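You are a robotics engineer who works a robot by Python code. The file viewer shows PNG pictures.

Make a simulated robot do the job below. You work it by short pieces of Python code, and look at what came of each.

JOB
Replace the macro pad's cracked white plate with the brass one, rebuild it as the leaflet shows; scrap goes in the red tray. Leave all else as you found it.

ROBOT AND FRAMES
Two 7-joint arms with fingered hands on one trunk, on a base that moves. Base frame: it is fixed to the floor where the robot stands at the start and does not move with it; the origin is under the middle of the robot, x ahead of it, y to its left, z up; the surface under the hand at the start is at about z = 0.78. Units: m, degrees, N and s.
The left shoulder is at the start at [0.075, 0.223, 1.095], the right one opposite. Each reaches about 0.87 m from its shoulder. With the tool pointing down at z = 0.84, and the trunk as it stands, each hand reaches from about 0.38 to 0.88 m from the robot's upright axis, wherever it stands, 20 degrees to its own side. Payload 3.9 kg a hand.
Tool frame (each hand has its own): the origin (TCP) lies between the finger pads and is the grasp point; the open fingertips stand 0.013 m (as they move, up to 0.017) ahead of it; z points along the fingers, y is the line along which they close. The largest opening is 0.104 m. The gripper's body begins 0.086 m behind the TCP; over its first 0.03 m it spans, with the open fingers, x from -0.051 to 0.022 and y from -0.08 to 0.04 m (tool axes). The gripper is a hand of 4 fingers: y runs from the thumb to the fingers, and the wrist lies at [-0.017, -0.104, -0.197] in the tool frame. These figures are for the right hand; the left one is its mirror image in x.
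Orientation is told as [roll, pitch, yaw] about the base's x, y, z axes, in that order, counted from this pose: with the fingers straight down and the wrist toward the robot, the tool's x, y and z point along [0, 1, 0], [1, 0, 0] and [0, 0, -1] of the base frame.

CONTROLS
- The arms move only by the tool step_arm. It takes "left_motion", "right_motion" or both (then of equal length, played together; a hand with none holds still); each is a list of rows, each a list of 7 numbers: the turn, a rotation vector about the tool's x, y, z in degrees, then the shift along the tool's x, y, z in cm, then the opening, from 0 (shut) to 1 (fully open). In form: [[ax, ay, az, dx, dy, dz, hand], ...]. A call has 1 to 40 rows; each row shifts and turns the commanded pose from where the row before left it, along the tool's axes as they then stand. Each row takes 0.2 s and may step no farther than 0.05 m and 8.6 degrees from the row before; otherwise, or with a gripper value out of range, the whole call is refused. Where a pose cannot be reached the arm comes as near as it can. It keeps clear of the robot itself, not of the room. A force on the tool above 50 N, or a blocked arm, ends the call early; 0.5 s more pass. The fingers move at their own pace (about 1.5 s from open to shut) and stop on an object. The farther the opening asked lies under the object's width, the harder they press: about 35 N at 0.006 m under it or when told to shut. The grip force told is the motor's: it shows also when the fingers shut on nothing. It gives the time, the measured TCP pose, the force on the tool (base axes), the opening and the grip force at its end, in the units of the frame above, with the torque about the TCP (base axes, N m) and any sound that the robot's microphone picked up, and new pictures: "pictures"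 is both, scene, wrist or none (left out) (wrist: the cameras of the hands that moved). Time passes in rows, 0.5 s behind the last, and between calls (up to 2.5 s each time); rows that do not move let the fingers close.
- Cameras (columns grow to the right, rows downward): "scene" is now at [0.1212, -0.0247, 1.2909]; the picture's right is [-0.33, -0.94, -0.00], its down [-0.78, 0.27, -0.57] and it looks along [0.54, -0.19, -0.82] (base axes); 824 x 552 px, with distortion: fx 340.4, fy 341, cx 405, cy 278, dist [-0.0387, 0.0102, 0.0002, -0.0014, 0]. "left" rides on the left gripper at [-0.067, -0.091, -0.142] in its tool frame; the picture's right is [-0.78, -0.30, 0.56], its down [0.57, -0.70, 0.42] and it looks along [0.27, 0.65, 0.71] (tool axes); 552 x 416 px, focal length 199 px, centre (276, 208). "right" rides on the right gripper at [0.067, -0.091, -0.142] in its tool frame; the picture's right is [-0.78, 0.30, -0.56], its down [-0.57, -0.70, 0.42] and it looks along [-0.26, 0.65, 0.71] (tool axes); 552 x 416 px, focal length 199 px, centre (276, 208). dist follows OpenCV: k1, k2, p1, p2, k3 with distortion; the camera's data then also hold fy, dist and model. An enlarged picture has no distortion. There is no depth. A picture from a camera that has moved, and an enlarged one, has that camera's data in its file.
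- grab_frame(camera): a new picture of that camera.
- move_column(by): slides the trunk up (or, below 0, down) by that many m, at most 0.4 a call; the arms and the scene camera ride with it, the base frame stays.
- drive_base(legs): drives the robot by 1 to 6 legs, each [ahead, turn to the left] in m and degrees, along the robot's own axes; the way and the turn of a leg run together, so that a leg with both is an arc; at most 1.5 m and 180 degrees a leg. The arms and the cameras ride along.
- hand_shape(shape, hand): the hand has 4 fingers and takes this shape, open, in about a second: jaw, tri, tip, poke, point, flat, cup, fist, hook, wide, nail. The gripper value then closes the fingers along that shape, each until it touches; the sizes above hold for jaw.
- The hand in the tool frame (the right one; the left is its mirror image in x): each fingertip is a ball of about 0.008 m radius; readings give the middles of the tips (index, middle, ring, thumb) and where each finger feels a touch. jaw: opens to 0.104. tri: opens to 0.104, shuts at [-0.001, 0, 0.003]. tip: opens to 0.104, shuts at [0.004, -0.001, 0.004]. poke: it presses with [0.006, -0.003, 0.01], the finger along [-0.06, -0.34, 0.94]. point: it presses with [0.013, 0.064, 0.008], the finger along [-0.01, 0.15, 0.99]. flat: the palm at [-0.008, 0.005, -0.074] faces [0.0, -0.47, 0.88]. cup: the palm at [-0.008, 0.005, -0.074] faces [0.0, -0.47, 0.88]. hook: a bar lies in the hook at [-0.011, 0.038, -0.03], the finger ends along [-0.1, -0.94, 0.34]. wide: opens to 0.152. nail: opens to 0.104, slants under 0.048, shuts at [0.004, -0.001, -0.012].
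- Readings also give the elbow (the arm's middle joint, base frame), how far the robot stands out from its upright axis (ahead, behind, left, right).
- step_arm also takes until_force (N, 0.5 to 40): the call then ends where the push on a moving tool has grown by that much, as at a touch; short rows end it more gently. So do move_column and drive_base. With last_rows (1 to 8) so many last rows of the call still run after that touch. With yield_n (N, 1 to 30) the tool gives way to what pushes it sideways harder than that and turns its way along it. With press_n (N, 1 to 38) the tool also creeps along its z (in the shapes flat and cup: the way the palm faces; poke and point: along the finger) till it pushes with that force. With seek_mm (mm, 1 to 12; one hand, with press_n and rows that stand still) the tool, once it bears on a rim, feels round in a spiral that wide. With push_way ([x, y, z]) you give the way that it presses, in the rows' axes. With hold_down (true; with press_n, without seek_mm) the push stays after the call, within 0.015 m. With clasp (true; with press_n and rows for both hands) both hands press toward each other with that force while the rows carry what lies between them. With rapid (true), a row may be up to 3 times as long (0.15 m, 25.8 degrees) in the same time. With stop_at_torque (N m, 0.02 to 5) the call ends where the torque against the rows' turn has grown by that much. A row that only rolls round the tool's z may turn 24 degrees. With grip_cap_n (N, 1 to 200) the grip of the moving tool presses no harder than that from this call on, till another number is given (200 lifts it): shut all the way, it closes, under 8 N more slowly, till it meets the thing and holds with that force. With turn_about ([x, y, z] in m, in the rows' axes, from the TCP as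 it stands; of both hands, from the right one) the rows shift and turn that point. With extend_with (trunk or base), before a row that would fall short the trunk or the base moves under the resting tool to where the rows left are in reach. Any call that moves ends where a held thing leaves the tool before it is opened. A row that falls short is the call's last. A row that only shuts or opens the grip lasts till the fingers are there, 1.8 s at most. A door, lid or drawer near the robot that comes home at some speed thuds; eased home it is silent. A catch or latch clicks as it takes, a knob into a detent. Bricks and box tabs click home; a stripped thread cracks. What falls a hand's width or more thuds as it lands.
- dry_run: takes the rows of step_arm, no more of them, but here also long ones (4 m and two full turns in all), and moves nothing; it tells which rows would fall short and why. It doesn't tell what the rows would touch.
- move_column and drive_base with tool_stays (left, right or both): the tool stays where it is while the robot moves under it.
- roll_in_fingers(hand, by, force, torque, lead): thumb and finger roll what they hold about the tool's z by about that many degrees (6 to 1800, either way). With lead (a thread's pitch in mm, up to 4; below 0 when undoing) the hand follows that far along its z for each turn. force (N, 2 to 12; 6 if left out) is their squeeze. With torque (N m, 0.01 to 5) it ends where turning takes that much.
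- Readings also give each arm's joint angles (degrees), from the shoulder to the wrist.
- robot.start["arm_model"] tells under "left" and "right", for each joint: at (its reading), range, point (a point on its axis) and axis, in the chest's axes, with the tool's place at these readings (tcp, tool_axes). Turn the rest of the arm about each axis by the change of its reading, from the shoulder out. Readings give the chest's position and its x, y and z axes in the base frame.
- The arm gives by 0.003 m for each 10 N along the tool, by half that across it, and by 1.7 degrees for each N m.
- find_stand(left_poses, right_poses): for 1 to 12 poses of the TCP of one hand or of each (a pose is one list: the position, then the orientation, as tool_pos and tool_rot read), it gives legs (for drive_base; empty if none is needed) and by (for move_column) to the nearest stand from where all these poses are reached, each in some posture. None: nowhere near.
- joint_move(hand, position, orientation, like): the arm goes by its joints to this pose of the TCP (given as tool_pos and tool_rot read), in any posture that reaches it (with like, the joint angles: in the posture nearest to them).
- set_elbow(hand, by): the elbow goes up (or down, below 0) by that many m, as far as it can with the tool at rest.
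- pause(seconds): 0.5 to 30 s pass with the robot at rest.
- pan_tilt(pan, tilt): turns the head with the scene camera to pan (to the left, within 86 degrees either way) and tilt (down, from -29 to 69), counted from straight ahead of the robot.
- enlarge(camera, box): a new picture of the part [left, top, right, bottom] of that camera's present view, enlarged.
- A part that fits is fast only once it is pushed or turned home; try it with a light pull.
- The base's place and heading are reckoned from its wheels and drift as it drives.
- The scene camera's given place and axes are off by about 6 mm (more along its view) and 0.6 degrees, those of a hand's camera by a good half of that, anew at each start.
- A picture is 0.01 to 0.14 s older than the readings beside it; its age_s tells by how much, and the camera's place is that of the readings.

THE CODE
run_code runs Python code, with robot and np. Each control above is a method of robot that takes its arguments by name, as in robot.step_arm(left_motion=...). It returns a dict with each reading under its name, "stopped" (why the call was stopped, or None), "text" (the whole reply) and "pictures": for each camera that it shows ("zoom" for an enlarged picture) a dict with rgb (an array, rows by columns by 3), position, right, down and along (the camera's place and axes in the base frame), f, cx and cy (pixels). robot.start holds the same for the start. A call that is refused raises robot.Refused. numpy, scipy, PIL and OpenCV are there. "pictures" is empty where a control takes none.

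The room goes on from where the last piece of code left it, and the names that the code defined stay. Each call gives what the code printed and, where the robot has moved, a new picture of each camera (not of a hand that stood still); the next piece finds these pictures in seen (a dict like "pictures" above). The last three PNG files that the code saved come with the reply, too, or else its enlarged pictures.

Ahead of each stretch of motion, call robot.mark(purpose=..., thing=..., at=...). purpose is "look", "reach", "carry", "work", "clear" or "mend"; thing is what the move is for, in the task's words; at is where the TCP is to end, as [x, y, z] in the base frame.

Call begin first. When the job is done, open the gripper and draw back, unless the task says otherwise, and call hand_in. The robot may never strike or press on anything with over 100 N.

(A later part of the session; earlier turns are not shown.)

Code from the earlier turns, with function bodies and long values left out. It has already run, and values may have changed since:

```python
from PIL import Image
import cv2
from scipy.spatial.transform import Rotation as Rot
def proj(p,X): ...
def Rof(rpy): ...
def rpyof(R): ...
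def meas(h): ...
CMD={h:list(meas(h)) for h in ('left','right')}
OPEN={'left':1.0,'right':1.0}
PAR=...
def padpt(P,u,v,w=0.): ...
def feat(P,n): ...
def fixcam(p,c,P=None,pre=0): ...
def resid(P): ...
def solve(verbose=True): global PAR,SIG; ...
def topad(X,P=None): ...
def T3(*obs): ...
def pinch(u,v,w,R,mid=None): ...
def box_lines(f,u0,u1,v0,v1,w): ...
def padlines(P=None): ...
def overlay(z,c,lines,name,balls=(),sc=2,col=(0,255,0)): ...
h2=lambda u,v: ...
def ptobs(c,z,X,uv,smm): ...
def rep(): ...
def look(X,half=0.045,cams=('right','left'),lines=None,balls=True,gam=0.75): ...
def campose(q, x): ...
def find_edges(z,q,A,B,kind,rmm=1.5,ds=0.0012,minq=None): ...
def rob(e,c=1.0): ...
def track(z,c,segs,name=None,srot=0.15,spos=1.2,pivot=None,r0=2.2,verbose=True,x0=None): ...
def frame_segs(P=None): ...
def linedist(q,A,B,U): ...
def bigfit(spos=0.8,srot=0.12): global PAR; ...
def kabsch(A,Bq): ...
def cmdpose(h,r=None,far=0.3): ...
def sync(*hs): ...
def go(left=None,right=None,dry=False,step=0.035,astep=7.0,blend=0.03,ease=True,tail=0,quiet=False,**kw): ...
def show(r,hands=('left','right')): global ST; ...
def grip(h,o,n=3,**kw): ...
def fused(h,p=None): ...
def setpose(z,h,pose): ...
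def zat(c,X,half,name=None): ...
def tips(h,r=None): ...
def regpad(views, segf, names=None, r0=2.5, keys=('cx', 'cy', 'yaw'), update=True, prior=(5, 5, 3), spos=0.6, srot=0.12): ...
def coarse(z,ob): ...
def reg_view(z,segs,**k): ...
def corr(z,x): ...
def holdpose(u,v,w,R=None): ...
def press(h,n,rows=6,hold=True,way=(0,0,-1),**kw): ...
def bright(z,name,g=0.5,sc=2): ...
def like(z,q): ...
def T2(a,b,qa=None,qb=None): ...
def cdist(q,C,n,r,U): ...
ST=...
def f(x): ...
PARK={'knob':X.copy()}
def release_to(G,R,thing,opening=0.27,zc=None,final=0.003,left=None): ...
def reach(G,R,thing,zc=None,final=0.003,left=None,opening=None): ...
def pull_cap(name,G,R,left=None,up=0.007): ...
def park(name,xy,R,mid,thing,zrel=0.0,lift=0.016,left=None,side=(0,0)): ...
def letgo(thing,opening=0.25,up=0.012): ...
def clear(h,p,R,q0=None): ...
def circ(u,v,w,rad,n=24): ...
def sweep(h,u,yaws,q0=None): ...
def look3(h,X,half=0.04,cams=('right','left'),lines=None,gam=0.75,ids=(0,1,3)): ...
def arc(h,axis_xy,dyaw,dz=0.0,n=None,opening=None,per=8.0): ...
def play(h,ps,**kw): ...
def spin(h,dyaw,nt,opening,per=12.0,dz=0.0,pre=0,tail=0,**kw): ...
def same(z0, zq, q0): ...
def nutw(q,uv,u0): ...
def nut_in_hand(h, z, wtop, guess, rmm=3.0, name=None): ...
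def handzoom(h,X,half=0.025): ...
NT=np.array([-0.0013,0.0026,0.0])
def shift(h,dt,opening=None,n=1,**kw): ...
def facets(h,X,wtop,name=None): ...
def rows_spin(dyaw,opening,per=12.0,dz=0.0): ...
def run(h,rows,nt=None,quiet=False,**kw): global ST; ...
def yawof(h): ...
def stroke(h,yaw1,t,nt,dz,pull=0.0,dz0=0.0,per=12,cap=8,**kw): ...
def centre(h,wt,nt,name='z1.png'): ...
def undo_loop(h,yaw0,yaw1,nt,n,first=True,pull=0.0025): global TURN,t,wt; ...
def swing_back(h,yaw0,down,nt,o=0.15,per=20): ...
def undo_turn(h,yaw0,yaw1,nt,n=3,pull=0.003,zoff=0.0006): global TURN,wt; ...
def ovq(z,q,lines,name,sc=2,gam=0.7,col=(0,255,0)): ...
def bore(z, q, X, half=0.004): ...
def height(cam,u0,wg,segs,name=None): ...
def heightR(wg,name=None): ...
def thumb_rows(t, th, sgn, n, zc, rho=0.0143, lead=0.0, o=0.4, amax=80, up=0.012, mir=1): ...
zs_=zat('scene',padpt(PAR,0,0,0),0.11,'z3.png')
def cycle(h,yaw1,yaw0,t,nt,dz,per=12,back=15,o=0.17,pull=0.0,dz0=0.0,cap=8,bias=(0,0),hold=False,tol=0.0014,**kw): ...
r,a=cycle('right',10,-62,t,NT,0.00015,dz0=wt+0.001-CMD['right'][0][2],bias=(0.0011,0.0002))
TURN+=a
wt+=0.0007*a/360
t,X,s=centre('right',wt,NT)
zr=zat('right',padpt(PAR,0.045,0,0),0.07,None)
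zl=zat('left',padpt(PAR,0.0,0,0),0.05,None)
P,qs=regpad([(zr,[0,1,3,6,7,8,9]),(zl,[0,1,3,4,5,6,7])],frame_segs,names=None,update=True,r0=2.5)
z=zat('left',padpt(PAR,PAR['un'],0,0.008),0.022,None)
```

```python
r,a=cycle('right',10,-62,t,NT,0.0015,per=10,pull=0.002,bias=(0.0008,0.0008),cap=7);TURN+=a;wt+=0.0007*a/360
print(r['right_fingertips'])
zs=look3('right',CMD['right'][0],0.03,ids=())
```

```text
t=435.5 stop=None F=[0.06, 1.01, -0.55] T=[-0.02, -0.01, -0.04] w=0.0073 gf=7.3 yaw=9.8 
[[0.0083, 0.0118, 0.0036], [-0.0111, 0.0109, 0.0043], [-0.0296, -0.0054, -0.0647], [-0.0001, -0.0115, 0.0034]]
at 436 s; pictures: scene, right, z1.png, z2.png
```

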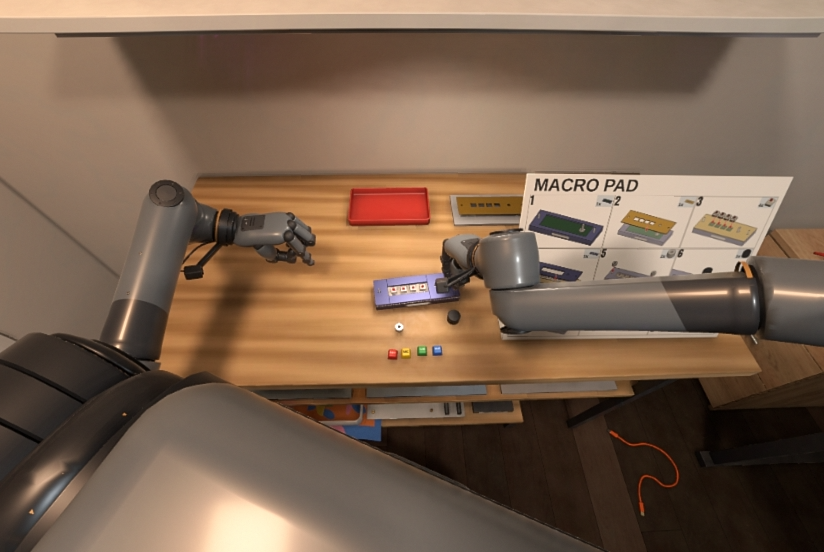

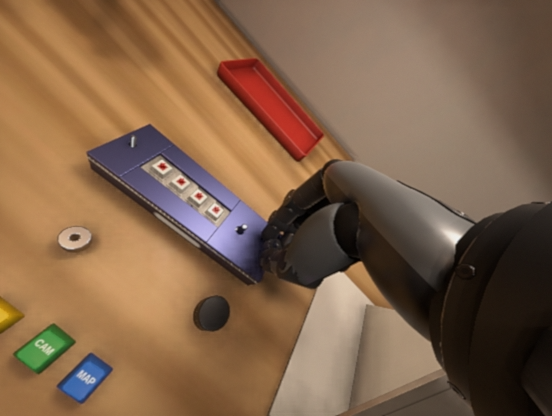

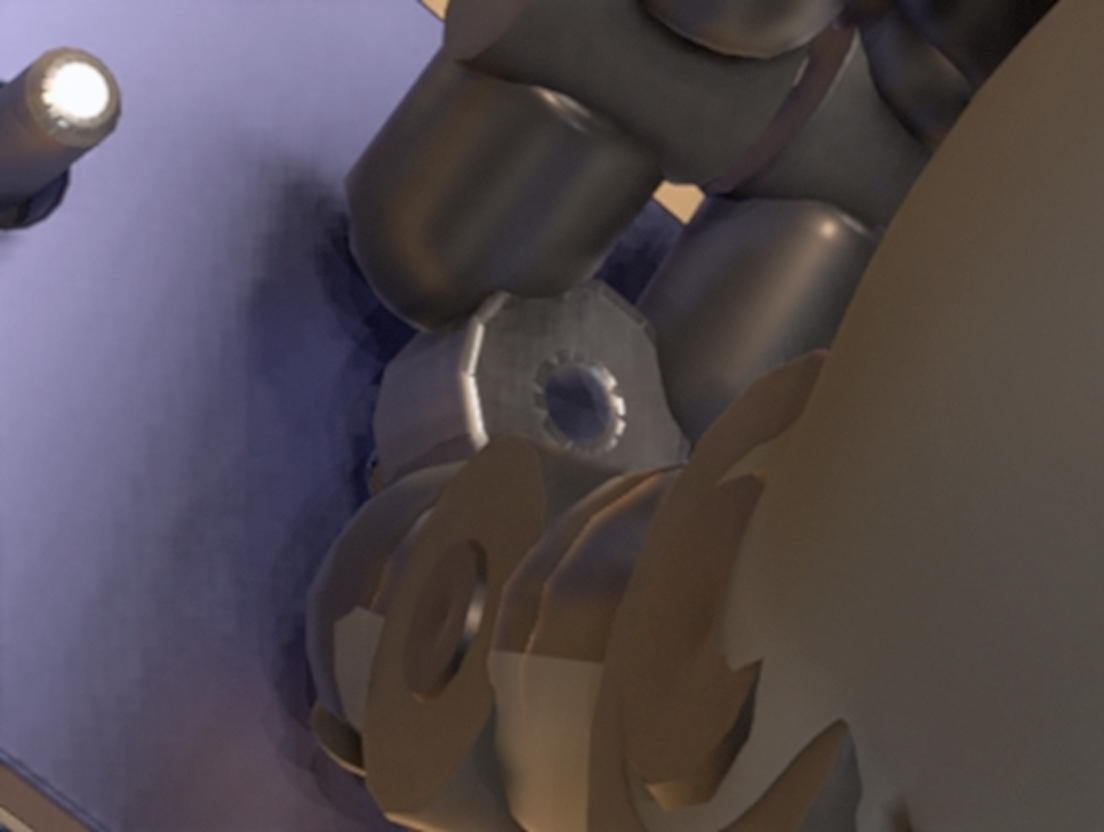

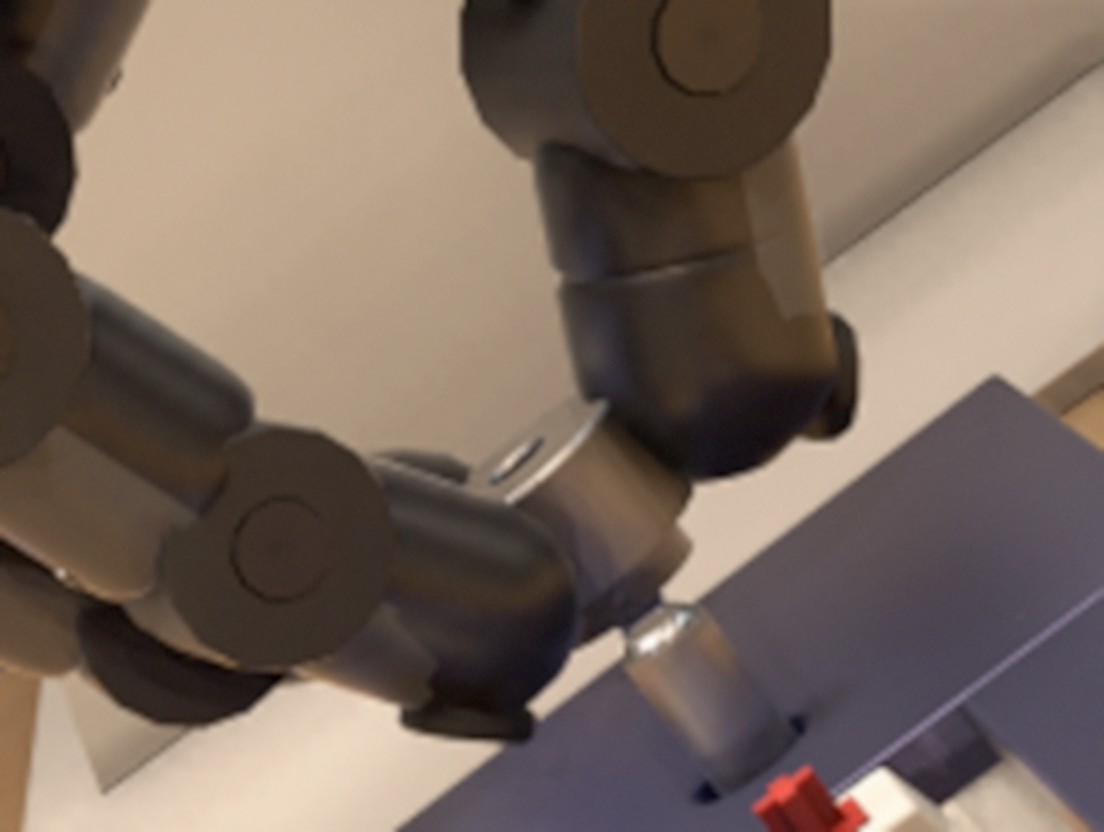

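```python
p0=CMD['right'][0].copy();R1=Rof([0,0,-10])
Gp=np.array([0.391,-0.080,0])-R1@np.array([-0.0015,0.002,0]);Gp[2]=0.7932
robot.mark(purpose='carry',thing='right thumb nut',at=Gp.tolist())
r=go(right=[(p0+[0,0.0004,0.007],None)],step=0.004,ease=False)
if abs(r['right_wrist_force'][2])<2 and not r['stopped']:
    r=go(right=[(p0+[0,0.001,0.014],None),(np.array([Gp[0]+0.004,Gp[1]-0.003,0.830]),R1),(Gp+[0,0,0.003],R1)],step=0.02,blend=0.015)
    r=go(right=[(Gp,R1)],step=0.003)
p,R=CMD['right'];zs=look3('right',p+[0,0,-0.008],0.028,ids=())
```

```text
t=436.3 stopped=None
 right: pos [0.4692, -0.1402, 0.8307] rot [-0.2, -0.1, 9.7] F [0.2, -0.7, -0.4] T [0.0, -0.01, -0.01] w 0.0073 gf 7.2 tips [0.0083, 0.0118, 0.0036] [-0.0001, -0.0115, 0.0034]
 extra {'right_touch': [[0.0052, 0.0068, 0.0034], [-0.0059, 0.0066, 0.0028], None, [-0.0014, -0.0049, 0.0028]]}
  right cmd-aim [-0.1  0.1 -0.2] cam-cmd [-1.1 -1.8 -1. ] read-cmd [-0.5  0.8  0.5] rot cam-cmd [-0.21  0.02 -0.37]
t=438.6 stopped=None
 right: pos [0.3886, -0.0773, 0.7969] rot [-0.1, 0.1, -9.9] F [0.2, 0.4, 0.0] T [-0.03, -0.02, 0.01] w 0.0065 gf 7.1 tips [0.0073, 0.0111, 0.0043] [-0.0001, -0.0115, 0.0034]
 extra {'right_touch': [[0.0051, 0.0068, 0.0039], [-0.006, 0.0059, 0.0032], None, [-0.0017, -0.0057, 0.0026]]}
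  right cmd-aim [-0.1  0.2 -0. ] cam-cmd [-1.   0.4 -0.2] read-cmd [-0.6  0.7  0.7] rot cam-cmd [-0.11  0.12  0.21]
t=439.3 stopped=None
 right: pos [0.3887, -0.078, 0.7934] rot [-0.1, 0.0, -9.9] F [0.5, 0.2, 0.0] T [0.0, 0.0, 0.03] w 0.0065 gf 7.4 tips [0.0073, 0.0111, 0.0043] [-0.0001, -0.0115, 0.0034]
 extra {'right_touch': [[0.0049, 0.0073, 0.0052], [-0.0065, 0.0059, 0.0041], None, [-0.0009, -0.006, 0.0026]]}
  right cmd-aim [ 0.   0.1 -0.2] cam-cmd [-0.  -0.6 -0.3] read-cmd [-0.6  0.1  0.4] rot cam-cmd [-0.02  0.05  0.11]
at 439 s; pictures: scene, right, z1.png, z2.png
```

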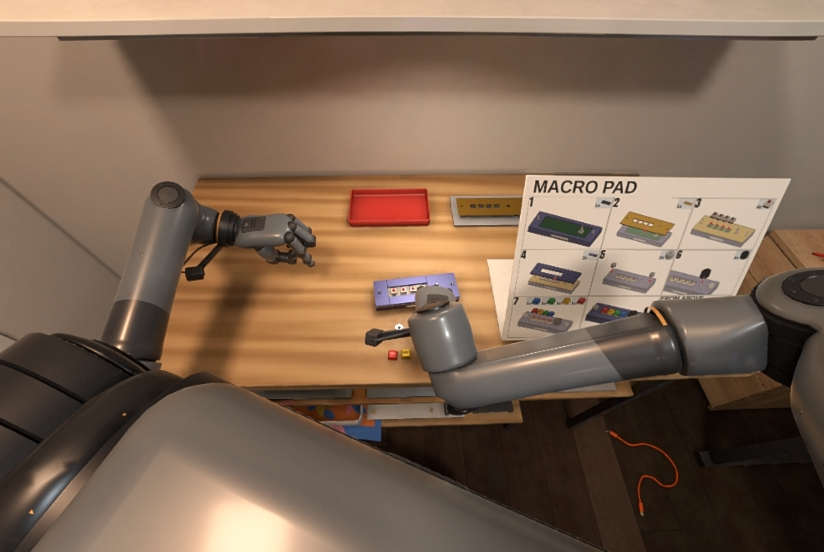

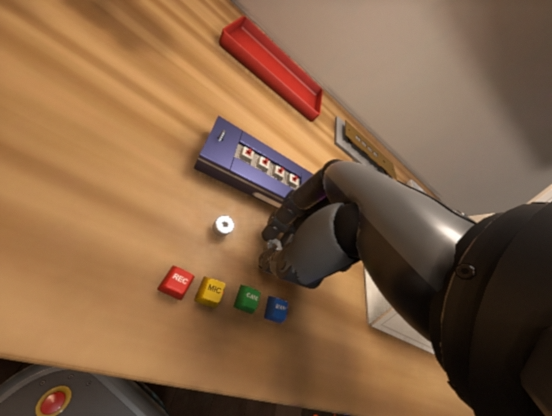

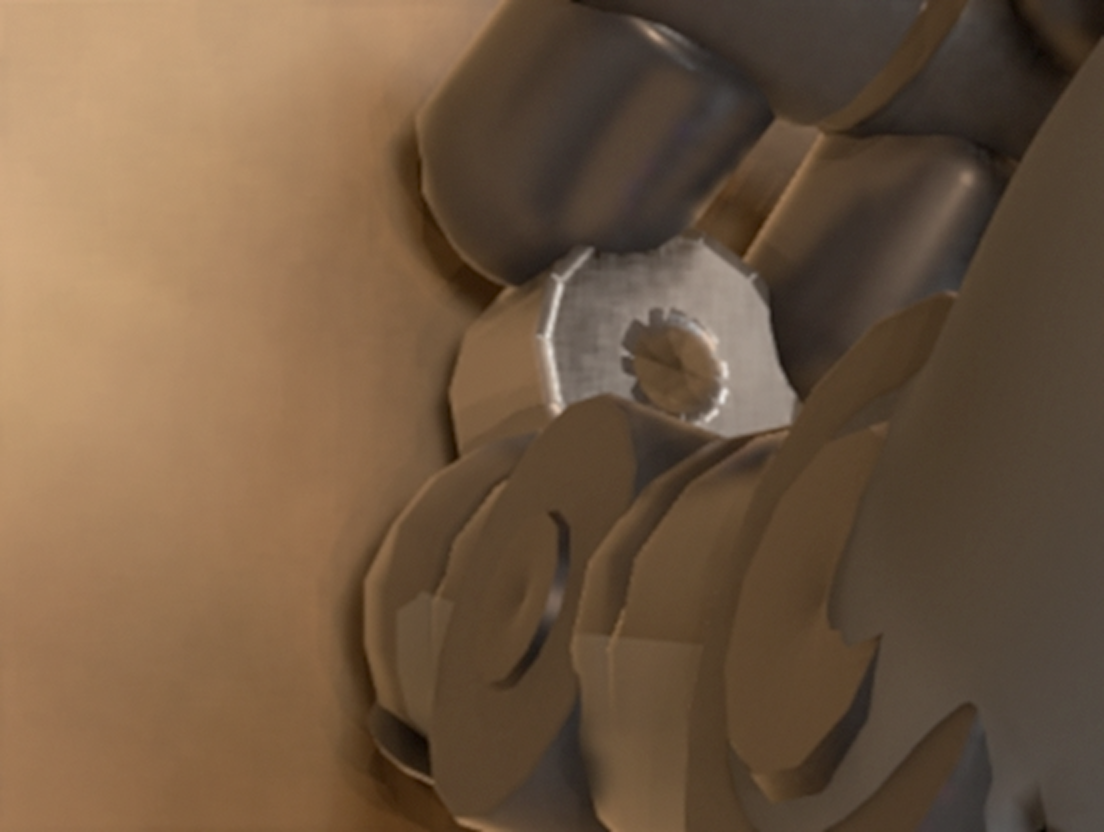

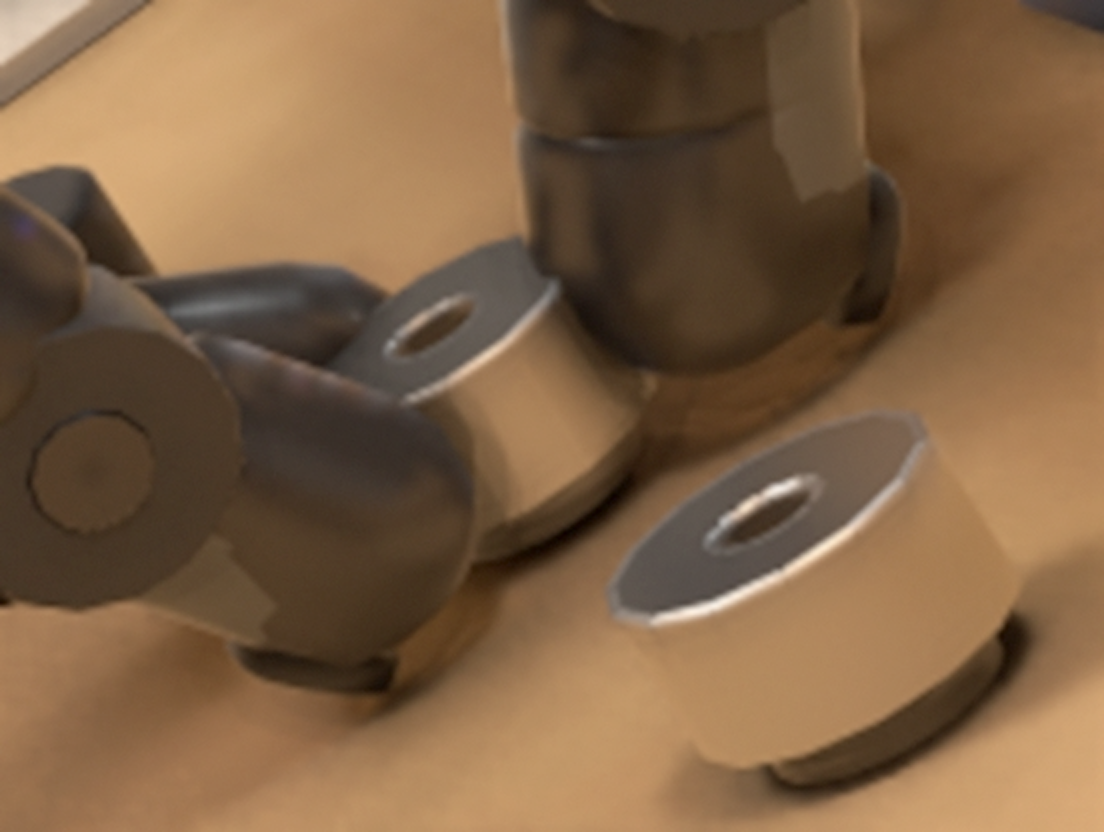

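```python
robot.mark(purpose='clear',thing='right thumb nut',at=(CMD['right'][0]+[0,0,0.03]).tolist())
r=grip('right',0.17,1)
PARK['nutR']=dict(cmd=[CMD['right'][0].copy(),CMD['right'][1].copy()],xy=np.array([0.391,-0.080]))
for xy,yaw in [((0.36,0.10),0),((0.38,0.11),0),((0.40,0.11),0),((0.44,0.13),0),((0.585,-0.07),0),((0.585,-0.12),-19),((0.585,-0.01),-19)]:
    R=Rof([0,0,yaw]);T=np.array([xy[0],xy[1],0.792])
    d=go(right=[(np.array([0.47,-0.07,0.84]),R),(T+[0,0,0.04],R),(T,R)],dry=True);print(xy,clear('right',T,R),d['text'][:200].replace('\n',' ') if 'every' not in d['text'] else '')
zs_=zat('scene',padpt(PAR,0,0,0),0.11,None);zr=zat('right',padpt(PAR,-0.03,0,0),0.09,None);zl=zat('left',padpt(PAR,-0.03,0,0),0.06,None)
P,qs=regpad([(zr,[0,1,2,4,5,8,9,10]),(zl,[0,1,2,3,4,5,6,7]),(zs_,[0,1,2,4,5,9,10])],frame_segs,names=['z1.png','z2.png','z3.png'],update=True,r0=2.0)
```

```text
t=440.5 stopped=None
 right: pos [0.3887, -0.0781, 0.7935] rot [-0.1, 0.0, -9.9] F [0.9, 0.8, 0.2] T [-0.02, 0.0, -0.03] w 0.0159 gf 0.0 tips [0.0083, 0.0171, 0.0033] [0.0001, -0.018, 0.0034]
 extra {'left_mean force': [-0.01, 0.11, 0.21], 'right_mean force': [-0.04, -0.21, 0.32]}
11 every row is in reach
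(0.36, 0.1) {'e': np.float64(0.0), 'hand': np.float64(0.276), 'fore': np.float64(0.235), 'wrist': np.float64(0.339), 'elbow': array([ 0.242, -0.254,  1.083]), 'q': array([  75.,   -3., -105.,  102.,   27.,  -80.,  111.])} 
11 every row is in reach
(0.38, 0.11) {'e': np.float64(0.0), 'hand': np.float64(0.287), 'fore': np.float64(0.234), 'wrist': np.float64(0.342), 'elbow': array([ 0.243, -0.242,  1.085]), 'q': array([  76.,   -5., -103.,   97.,   29.,  -78.,  109.])} 
11 every row is in reach
(0.4, 0.11) {'e': np.float64(0.0), 'hand': np.float64(0.289), 'fore': np.float64(0.232), 'wrist': np.float64(0.337), 'elbow': array([ 0.244, -0.239,  1.088]), 'q': array([  77.,   -6., -103.,   93.,   30.,  -75.,  107.])} 
11 every row is in reach
(0.44, 0.13) {'e': np.float64(0.0), 'hand': np.float64(0.309), 'fore': np.float64(0.235), 'wrist': np.float64(0.349), 'elbow': array([ 0.244, -0.209,  1.091]), 'q': array([  78.,  -11., -101.,   82.,   34.,  -71.,  102.])} 
9 every row is in reach
(0.585, -0.07) {'e': np.float64(0.0001), 'hand': np.float64(0.131), 'fore': np.float64(0.105), 'wrist': np.float64(0.146), 'elbow': array([ 0.244, -0.31 ,  1.122]), 'q': array([  80.,    9., -102.,   74.,   42.,  -47.,   83.])} 
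9 every row is in reach
(0.585, -0.12) {'e': np.float64(0.0001), 'hand': np.float64(0.108), 'fore': np.float64(0.094), 'wrist': np.float64(0.131), 'elbow': array([ 0.238, -0.322,  1.114]), 'q': array([ 78.,  11., -99.,  75.,  40., -59.,  96.])} 
9 every row is in reach
(0.585, -0.01) {'e': np.float64(0.0001), 'hand': np.float64(0.207), 'fore': np.float64(0.168), 'wrist': np.float64(0.237), 'elbow': array([ 0.248, -0.231,  1.099]), 'q': array([ 79.,  -7., -98.,  60.,  43., -63.,  97.])} 
  right [-0.21  0.34  0.89  0.03 -0.05  0.02] 0(110):0.02 1(82):0.16 2(48):0.08 4(14):-0.07 5(14):0.01 8(27):-1.12 9(66):0.32 10(80):-0.13
  left [ 0.02 -0.08 -0.11 -0.09  0.01 -0.06] 0(138):-0.02 1(127):0.05 2(48):-0.17 3(43):-0.12 4(14):0.06 5(14):0.08 6(13):0.02 7(14):0.07
  scene [ 0.19 -0.26  0.57 -0.04 -0.08  0.04] 0(108):0.30 1(72):-0.03 2(46):0.09 4(14):-0.01 5(14):-0.06 9(66):0.01 10(77):-0.15
 fit {'cx': np.float64(468.12), 'cy': np.float64(-69.59), 'yaw': np.float64(3.69)} change [0.19 0.33 0.21]
at 441 s; pictures: scene, right, z1.png, z2.png, z3.png
```

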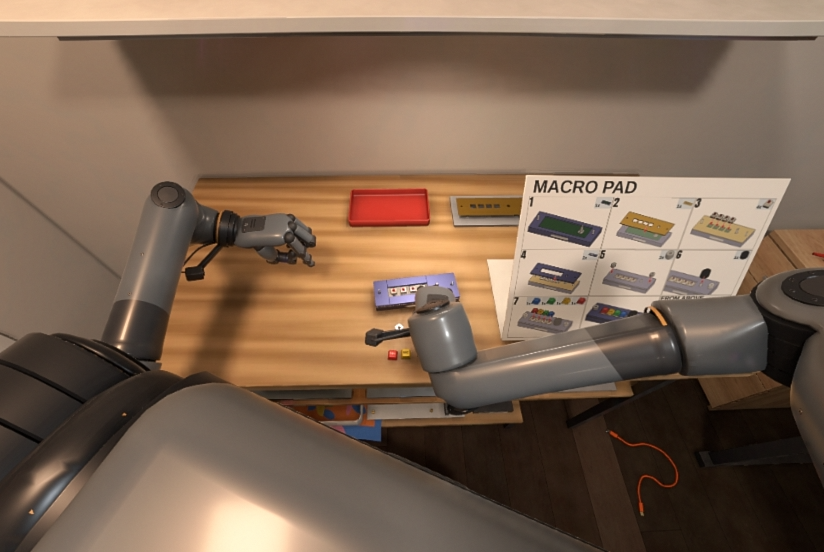

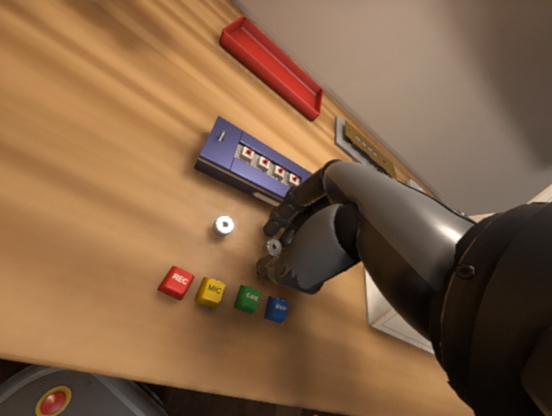

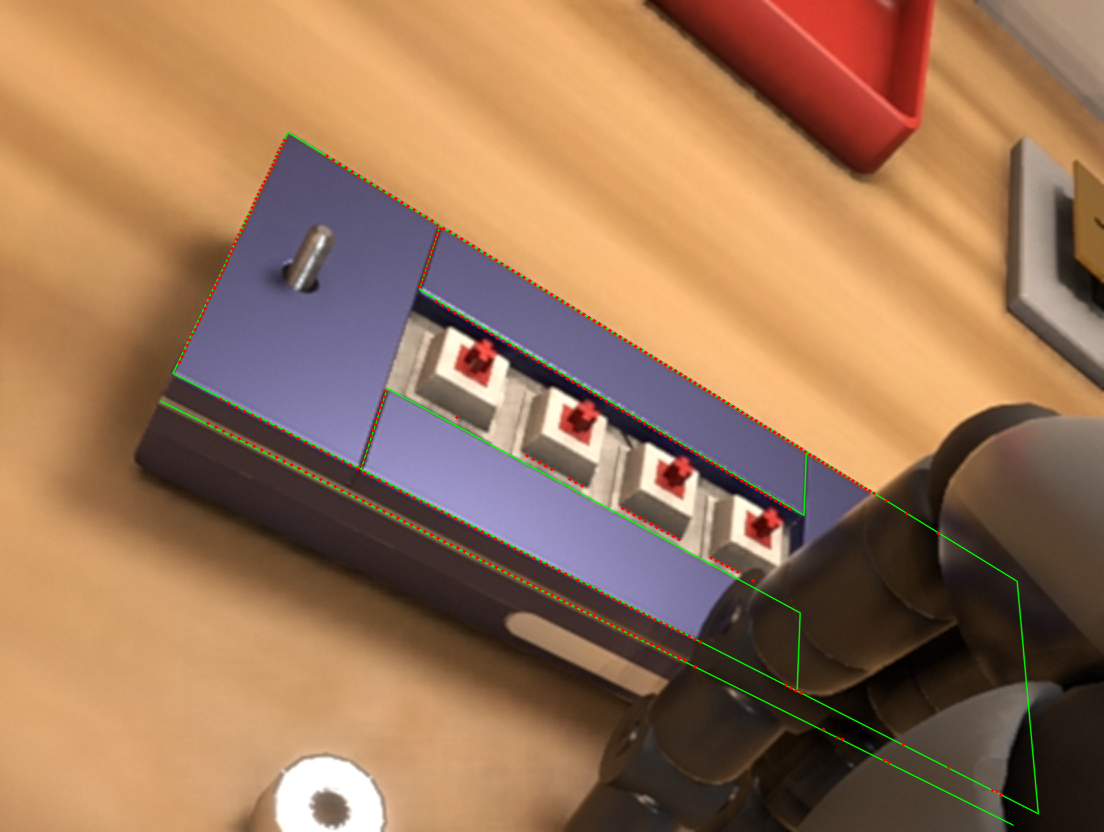

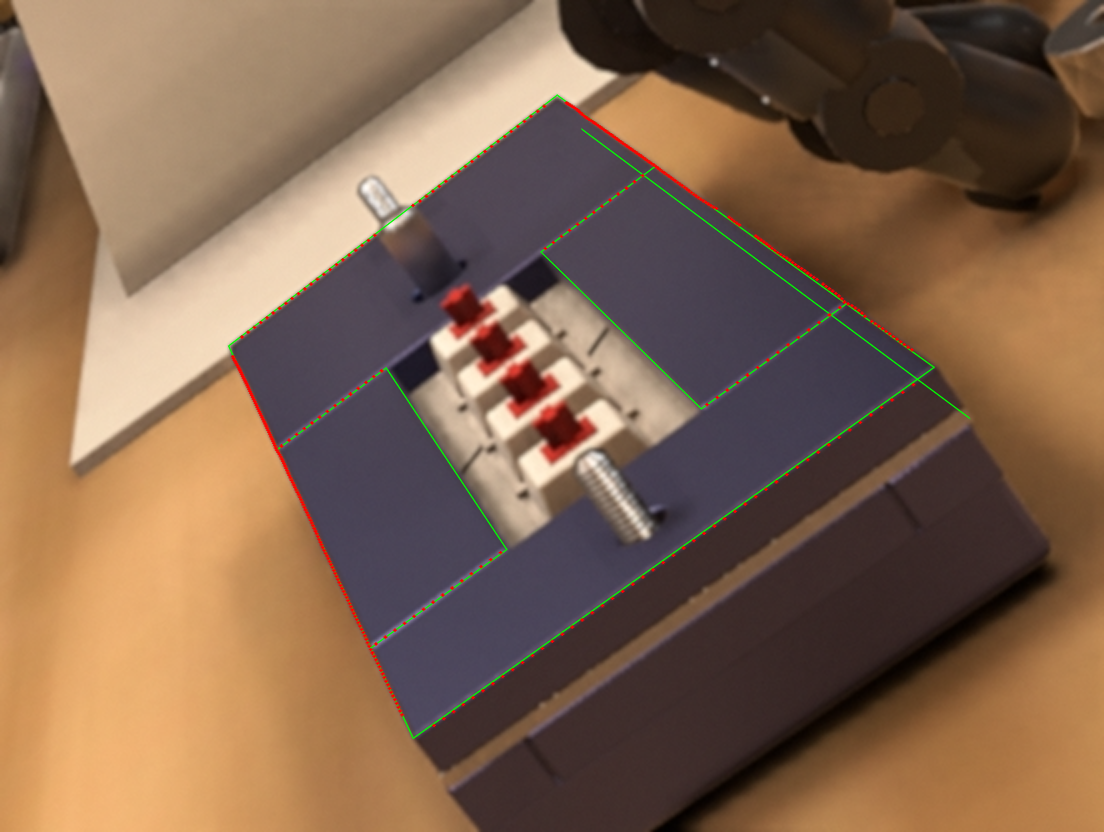

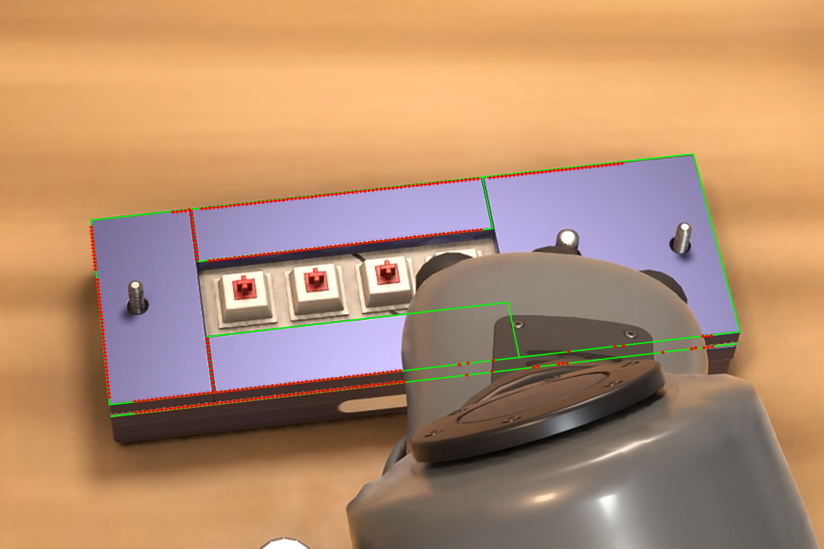

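```python
RF=Rof([0,0,PAR['yaw']]);RF=Rot.from_rotvec(RF[:,0]*np.radians(-1.2)).as_matrix()@RF;print(rpyof(RF),RF@np.array([0,0.036,0.0043]),RF@np.array([0,-0.036,0.0025]))
G=padpt(PAR,0.0026,0,0.0008)-RF@np.array([0,0,0.0034]);print(G)
p0=CMD['right'][0].copy()
robot.mark(purpose='reach',thing='blue top frame',at=G.tolist())
wr=[(p0+[0,0,0.022],None,0.2),(np.array([0.43,-0.076,0.843]),Rof([0,0,-3]),0.55),(G+[0,0,0.028],RF,0.68),(G+[0,0,0.001],RF,0.68)]
d=go(right=wr,dry=True,step=0.02,blend=0.014)
r=go(right=wr,step=0.02,blend=0.014);print(r['right_fingertips'])
t=tips('right');print(topad(t[0]),topad(t[1]),topad(t[3]))
zs=look3('right',padpt(PAR,0.0,0,0),0.06,lines=[np.array(s[:2]) for s in frame_segs()[:4]])
```

```text
[ 0.     -1.2     3.6865] [ 0.036   0.0023 -0.0035] [-0.0359 -0.0023 -0.0033]
[ 0.4682 -0.0722  0.8081]
9 every row is in reach
t=442.8 stopped=None
 right: pos [0.4684, -0.0714, 0.81] rot [-0.2, -1.3, 3.6] F [-0.3, 0.2, -0.5] T [0.01, 0.0, 0.02] w 0.0719 gf 0.1 tips [0.011, 0.0437, 0.0044] [-0.0001, -0.044, 0.0024]
  right cmd-aim [-0.3 -0.2  0.4] cam-cmd [ 0.2 -0.  -0.3] read-cmd [0.5 1.  0.5] rot cam-cmd [-0.18  0.   -0.04]
[[0.011, 0.0437, 0.0044], [-0.0109, 0.0432, 0.0039], [-0.0294, -0.007, -0.0534], [-0.0001, -0.044, 0.0024]]
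[-8.5217 43.669   2.27  ] [13.3765 43.1325  2.8099] [  2.4748 -44.0668   2.3944]
at 443 s; pictures: scene, right, z1.png, z2.png
```

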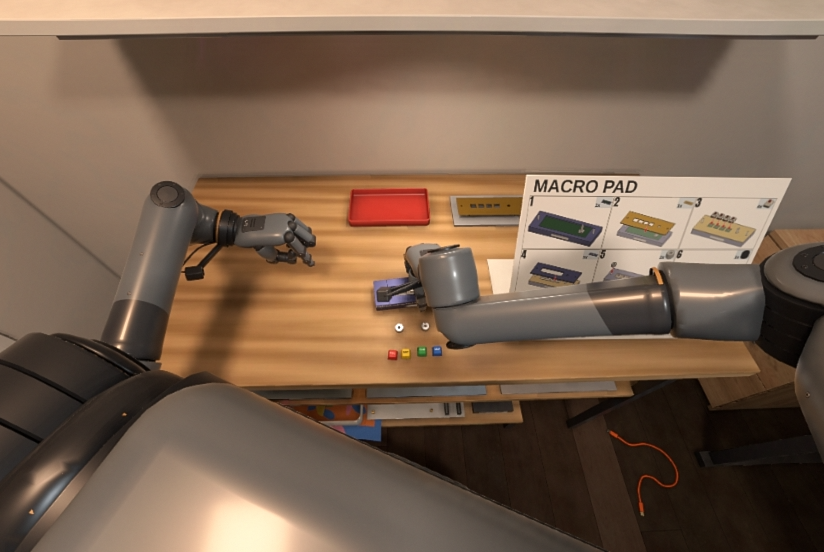

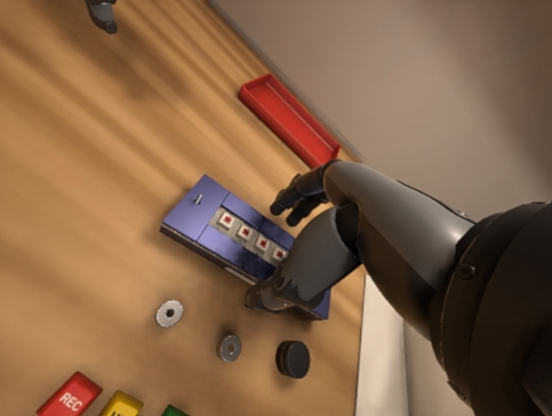

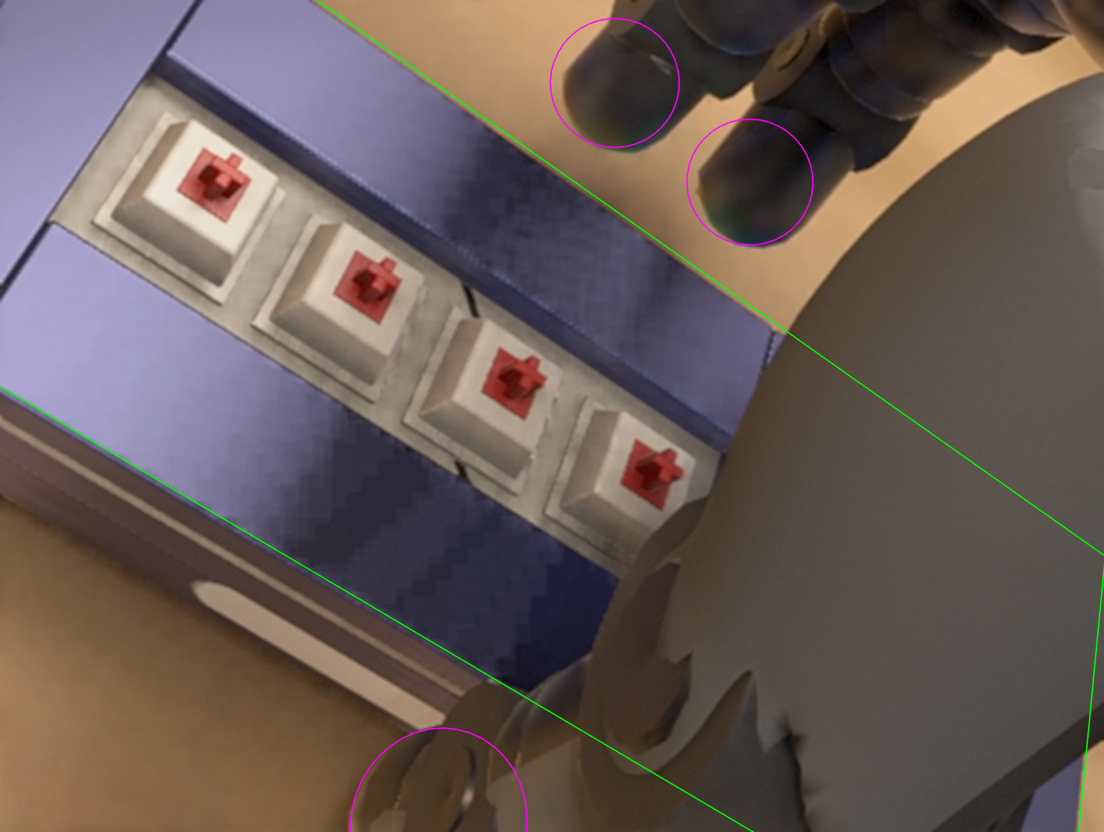

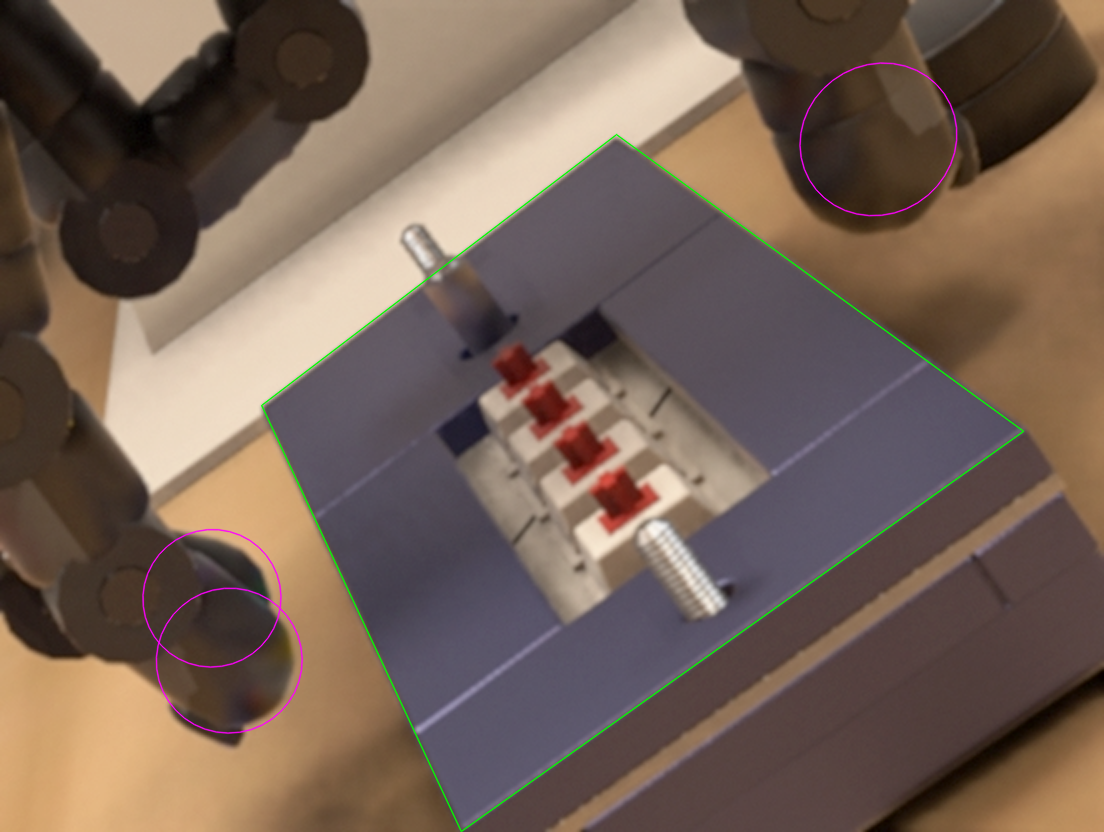

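```python
robot.mark(purpose='work',thing='blue top frame',at=(CMD['right'][0]+[0,0,0.003]).tolist())
r=run('right',[[0,0,0,0,0,0,0.0]]*3,grip_cap_n=8);print(r['right_fingertips'])
p0=CMD['right'][0].copy()
r=go(right=[(p0+[0,0,0.003],None)],step=0.002,ease=False,tail=3);print(r['right_fingertips'])
zs=look3('right',padpt(PAR,0.0,0,0),0.06,lines=[np.array(s[:2]) for s in frame_segs()[:4]],ids=())
```

```text
t=444.5 stopped=None
 right: pos [0.4681, -0.0714, 0.8104] rot [-0.2, -1.3, 3.6] F [0.3, -0.7, 1.1] T [0.0, -0.01, -0.01] w 0.0523 gf 8.0 tips [0.0111, 0.0335, 0.0041] [0.0003, -0.037, 0.0028]
 extra {'left_mean force': [-0.05, -0.07, -0.07], 'right_mean force': [0.3, 0.02, 0.17], 'right_touch': [[0.0101, 0.0265, 0.0061], [-0.0107, 0.0274, 0.0054], None, [0.0001, -0.0309, 0.0049]]}
[[0.0111, 0.0335, 0.0041], [-0.0119, 0.033, 0.0042], [-0.0295, -0.0075, -0.0593], [0.0003, -0.037, 0.0028]]
t=446.0 stopped=None
 right: pos [0.4674, -0.0726, 0.8144] rot [-0.2, -1.8, 3.6] F [-1.9, 0.3, 5.4] T [-0.02, -0.15, 0.02] w 0.0461 gf 7.9 tips [0.0085, 0.0276, 0.0038] [0.0003, -0.0357, 0.003]
 extra {'left_mean force': [0.01, -0.18, 0.11], 'right_mean force': [-0.71, -0.33, 4.05], 'right_touch': [[0.0111, 0.0278, 0.0111], [-0.0089, 0.0294, 0.0122], None, [0.0002, -0.0297, 0.0047]]}
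  right cmd-aim [ 0.2 -0.1 -0.3] cam-cmd [-1.6  0.7  3.1] read-cmd [-0.9  0.1  2.5] rot cam-cmd [-0.1  -0.44  0.14]
[[0.0085, 0.0276, 0.0038], [-0.0108, 0.0304, 0.0034], [-0.0296, -0.0045, -0.0648], [0.0003, -0.0357, 0.003]]
at 446 s; pictures: scene, right, z1.png, z2.png
```

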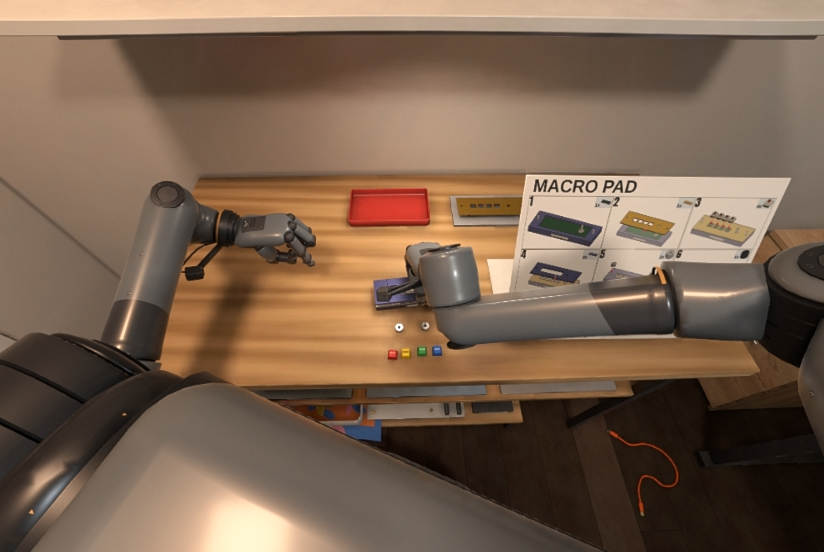

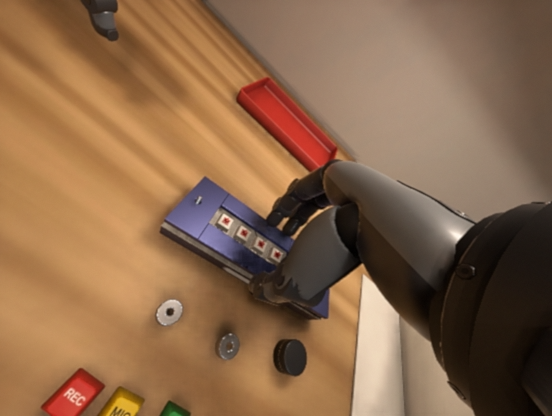

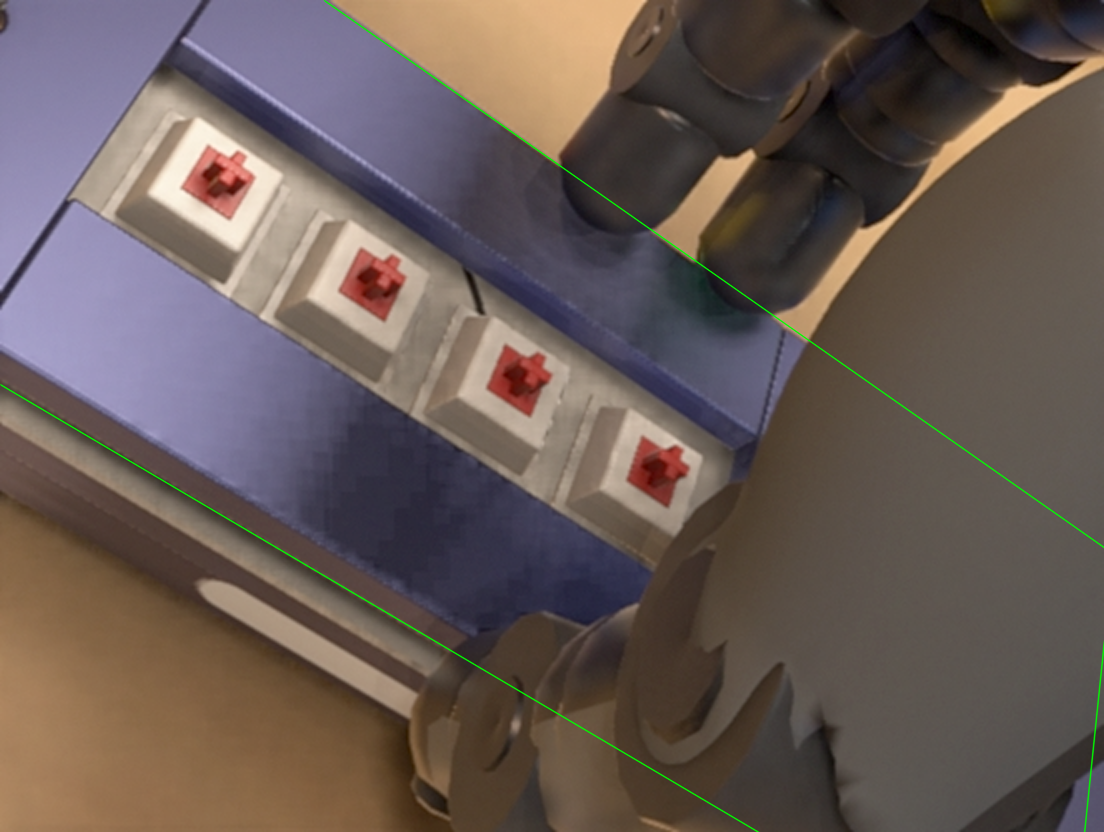

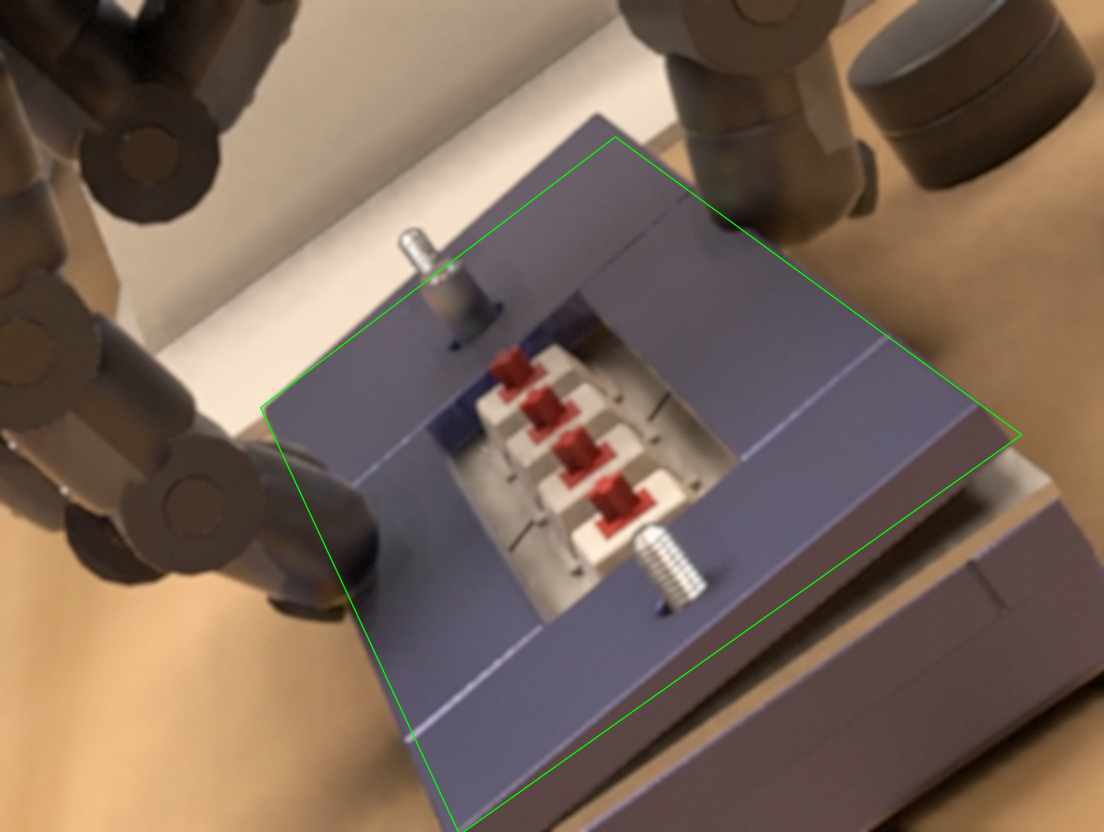

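```python
print(ST['clock'],CMD['right'][0],OPEN,PAR['cx'],PAR['cy'],PAR['yaw'])
def topview(c,X,half,z0,px=0.0002,gam=0.75,z=None,q=None,grid=0.01):
    # picture rectified on the plane z0: up = +x, left = +y
    z=z or zat(c,np.array([X[0],X[1],z0]),max(half)*1.35,None);q=q or fixcam(z,c)
    xs=np.arange(X[0]+half[0],X[0]-half[0],-px);ys=np.arange(X[1]+half[1],X[1]-half[1],-px);YY,XX=np.meshgrid(ys,xs)
    uv=proj(q,np.stack([XX,YY,np.full_like(XX,z0)],-1).reshape(-1,3)).astype(np.float32).reshape(*XX.shape,2)-0.5
    im=cv2.remap(z['rgb'],uv[...,0],uv[...,1],cv2.INTER_CUBIC);im=((im/255.)**gam*255).astype(np.uint8).copy()
    if grid:
        for x in np.arange(np.ceil(xs[-1]/grid),xs[0]/grid)*grid:
            i=int(round((xs[0]-x)/px));cv2.line(im,(0,i),(12,i),(0,255,0),1);cv2.putText(im,f'{x*1000:.0f}',(14,i+4),0,0.4,(0,255,0),1)
            for y in np.arange(np.ceil(ys[-1]/grid),ys[0]/grid)*grid: cv2.circle(im,(int(round((ys[0]-y)/px)),i),1,(0,255,0),-1)
        for y in np.arange(np.ceil(ys[-1]/grid),ys[0]/grid)*grid:
            j=int(round((ys[0]-y)/px));cv2.putText(im,f'{y*1000:.0f}',(j-14,12),0,0.4,(0,255,0),1)
    return im,(xs[0],ys[0],px)
im,g=topview('right',(0.375,-0.075),(0.05,0.085),0.792);Image.fromarray(im).save('z1.png');print(g)
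im,g=topview('scene',(0.375,-0.075),(0.05,0.085),0.792);Image.fromarray(im).save('z2.png')
im,g=topview('scene',(0.375,-0.075),(0.05,0.085),0.7892);Image.fromarray(im).save('z3.png')
```

```text
446.0 [ 0.4683 -0.0727  0.8119] {'left': 1.0, 'right': 0.0} 0.4681230948953914 -0.06958752992441987 3.686544854101988
(np.float64(0.425), np.float64(0.010000000000000009), 0.0002)
at 446 s; pictures: z1.png, z2.png, z3.png
```

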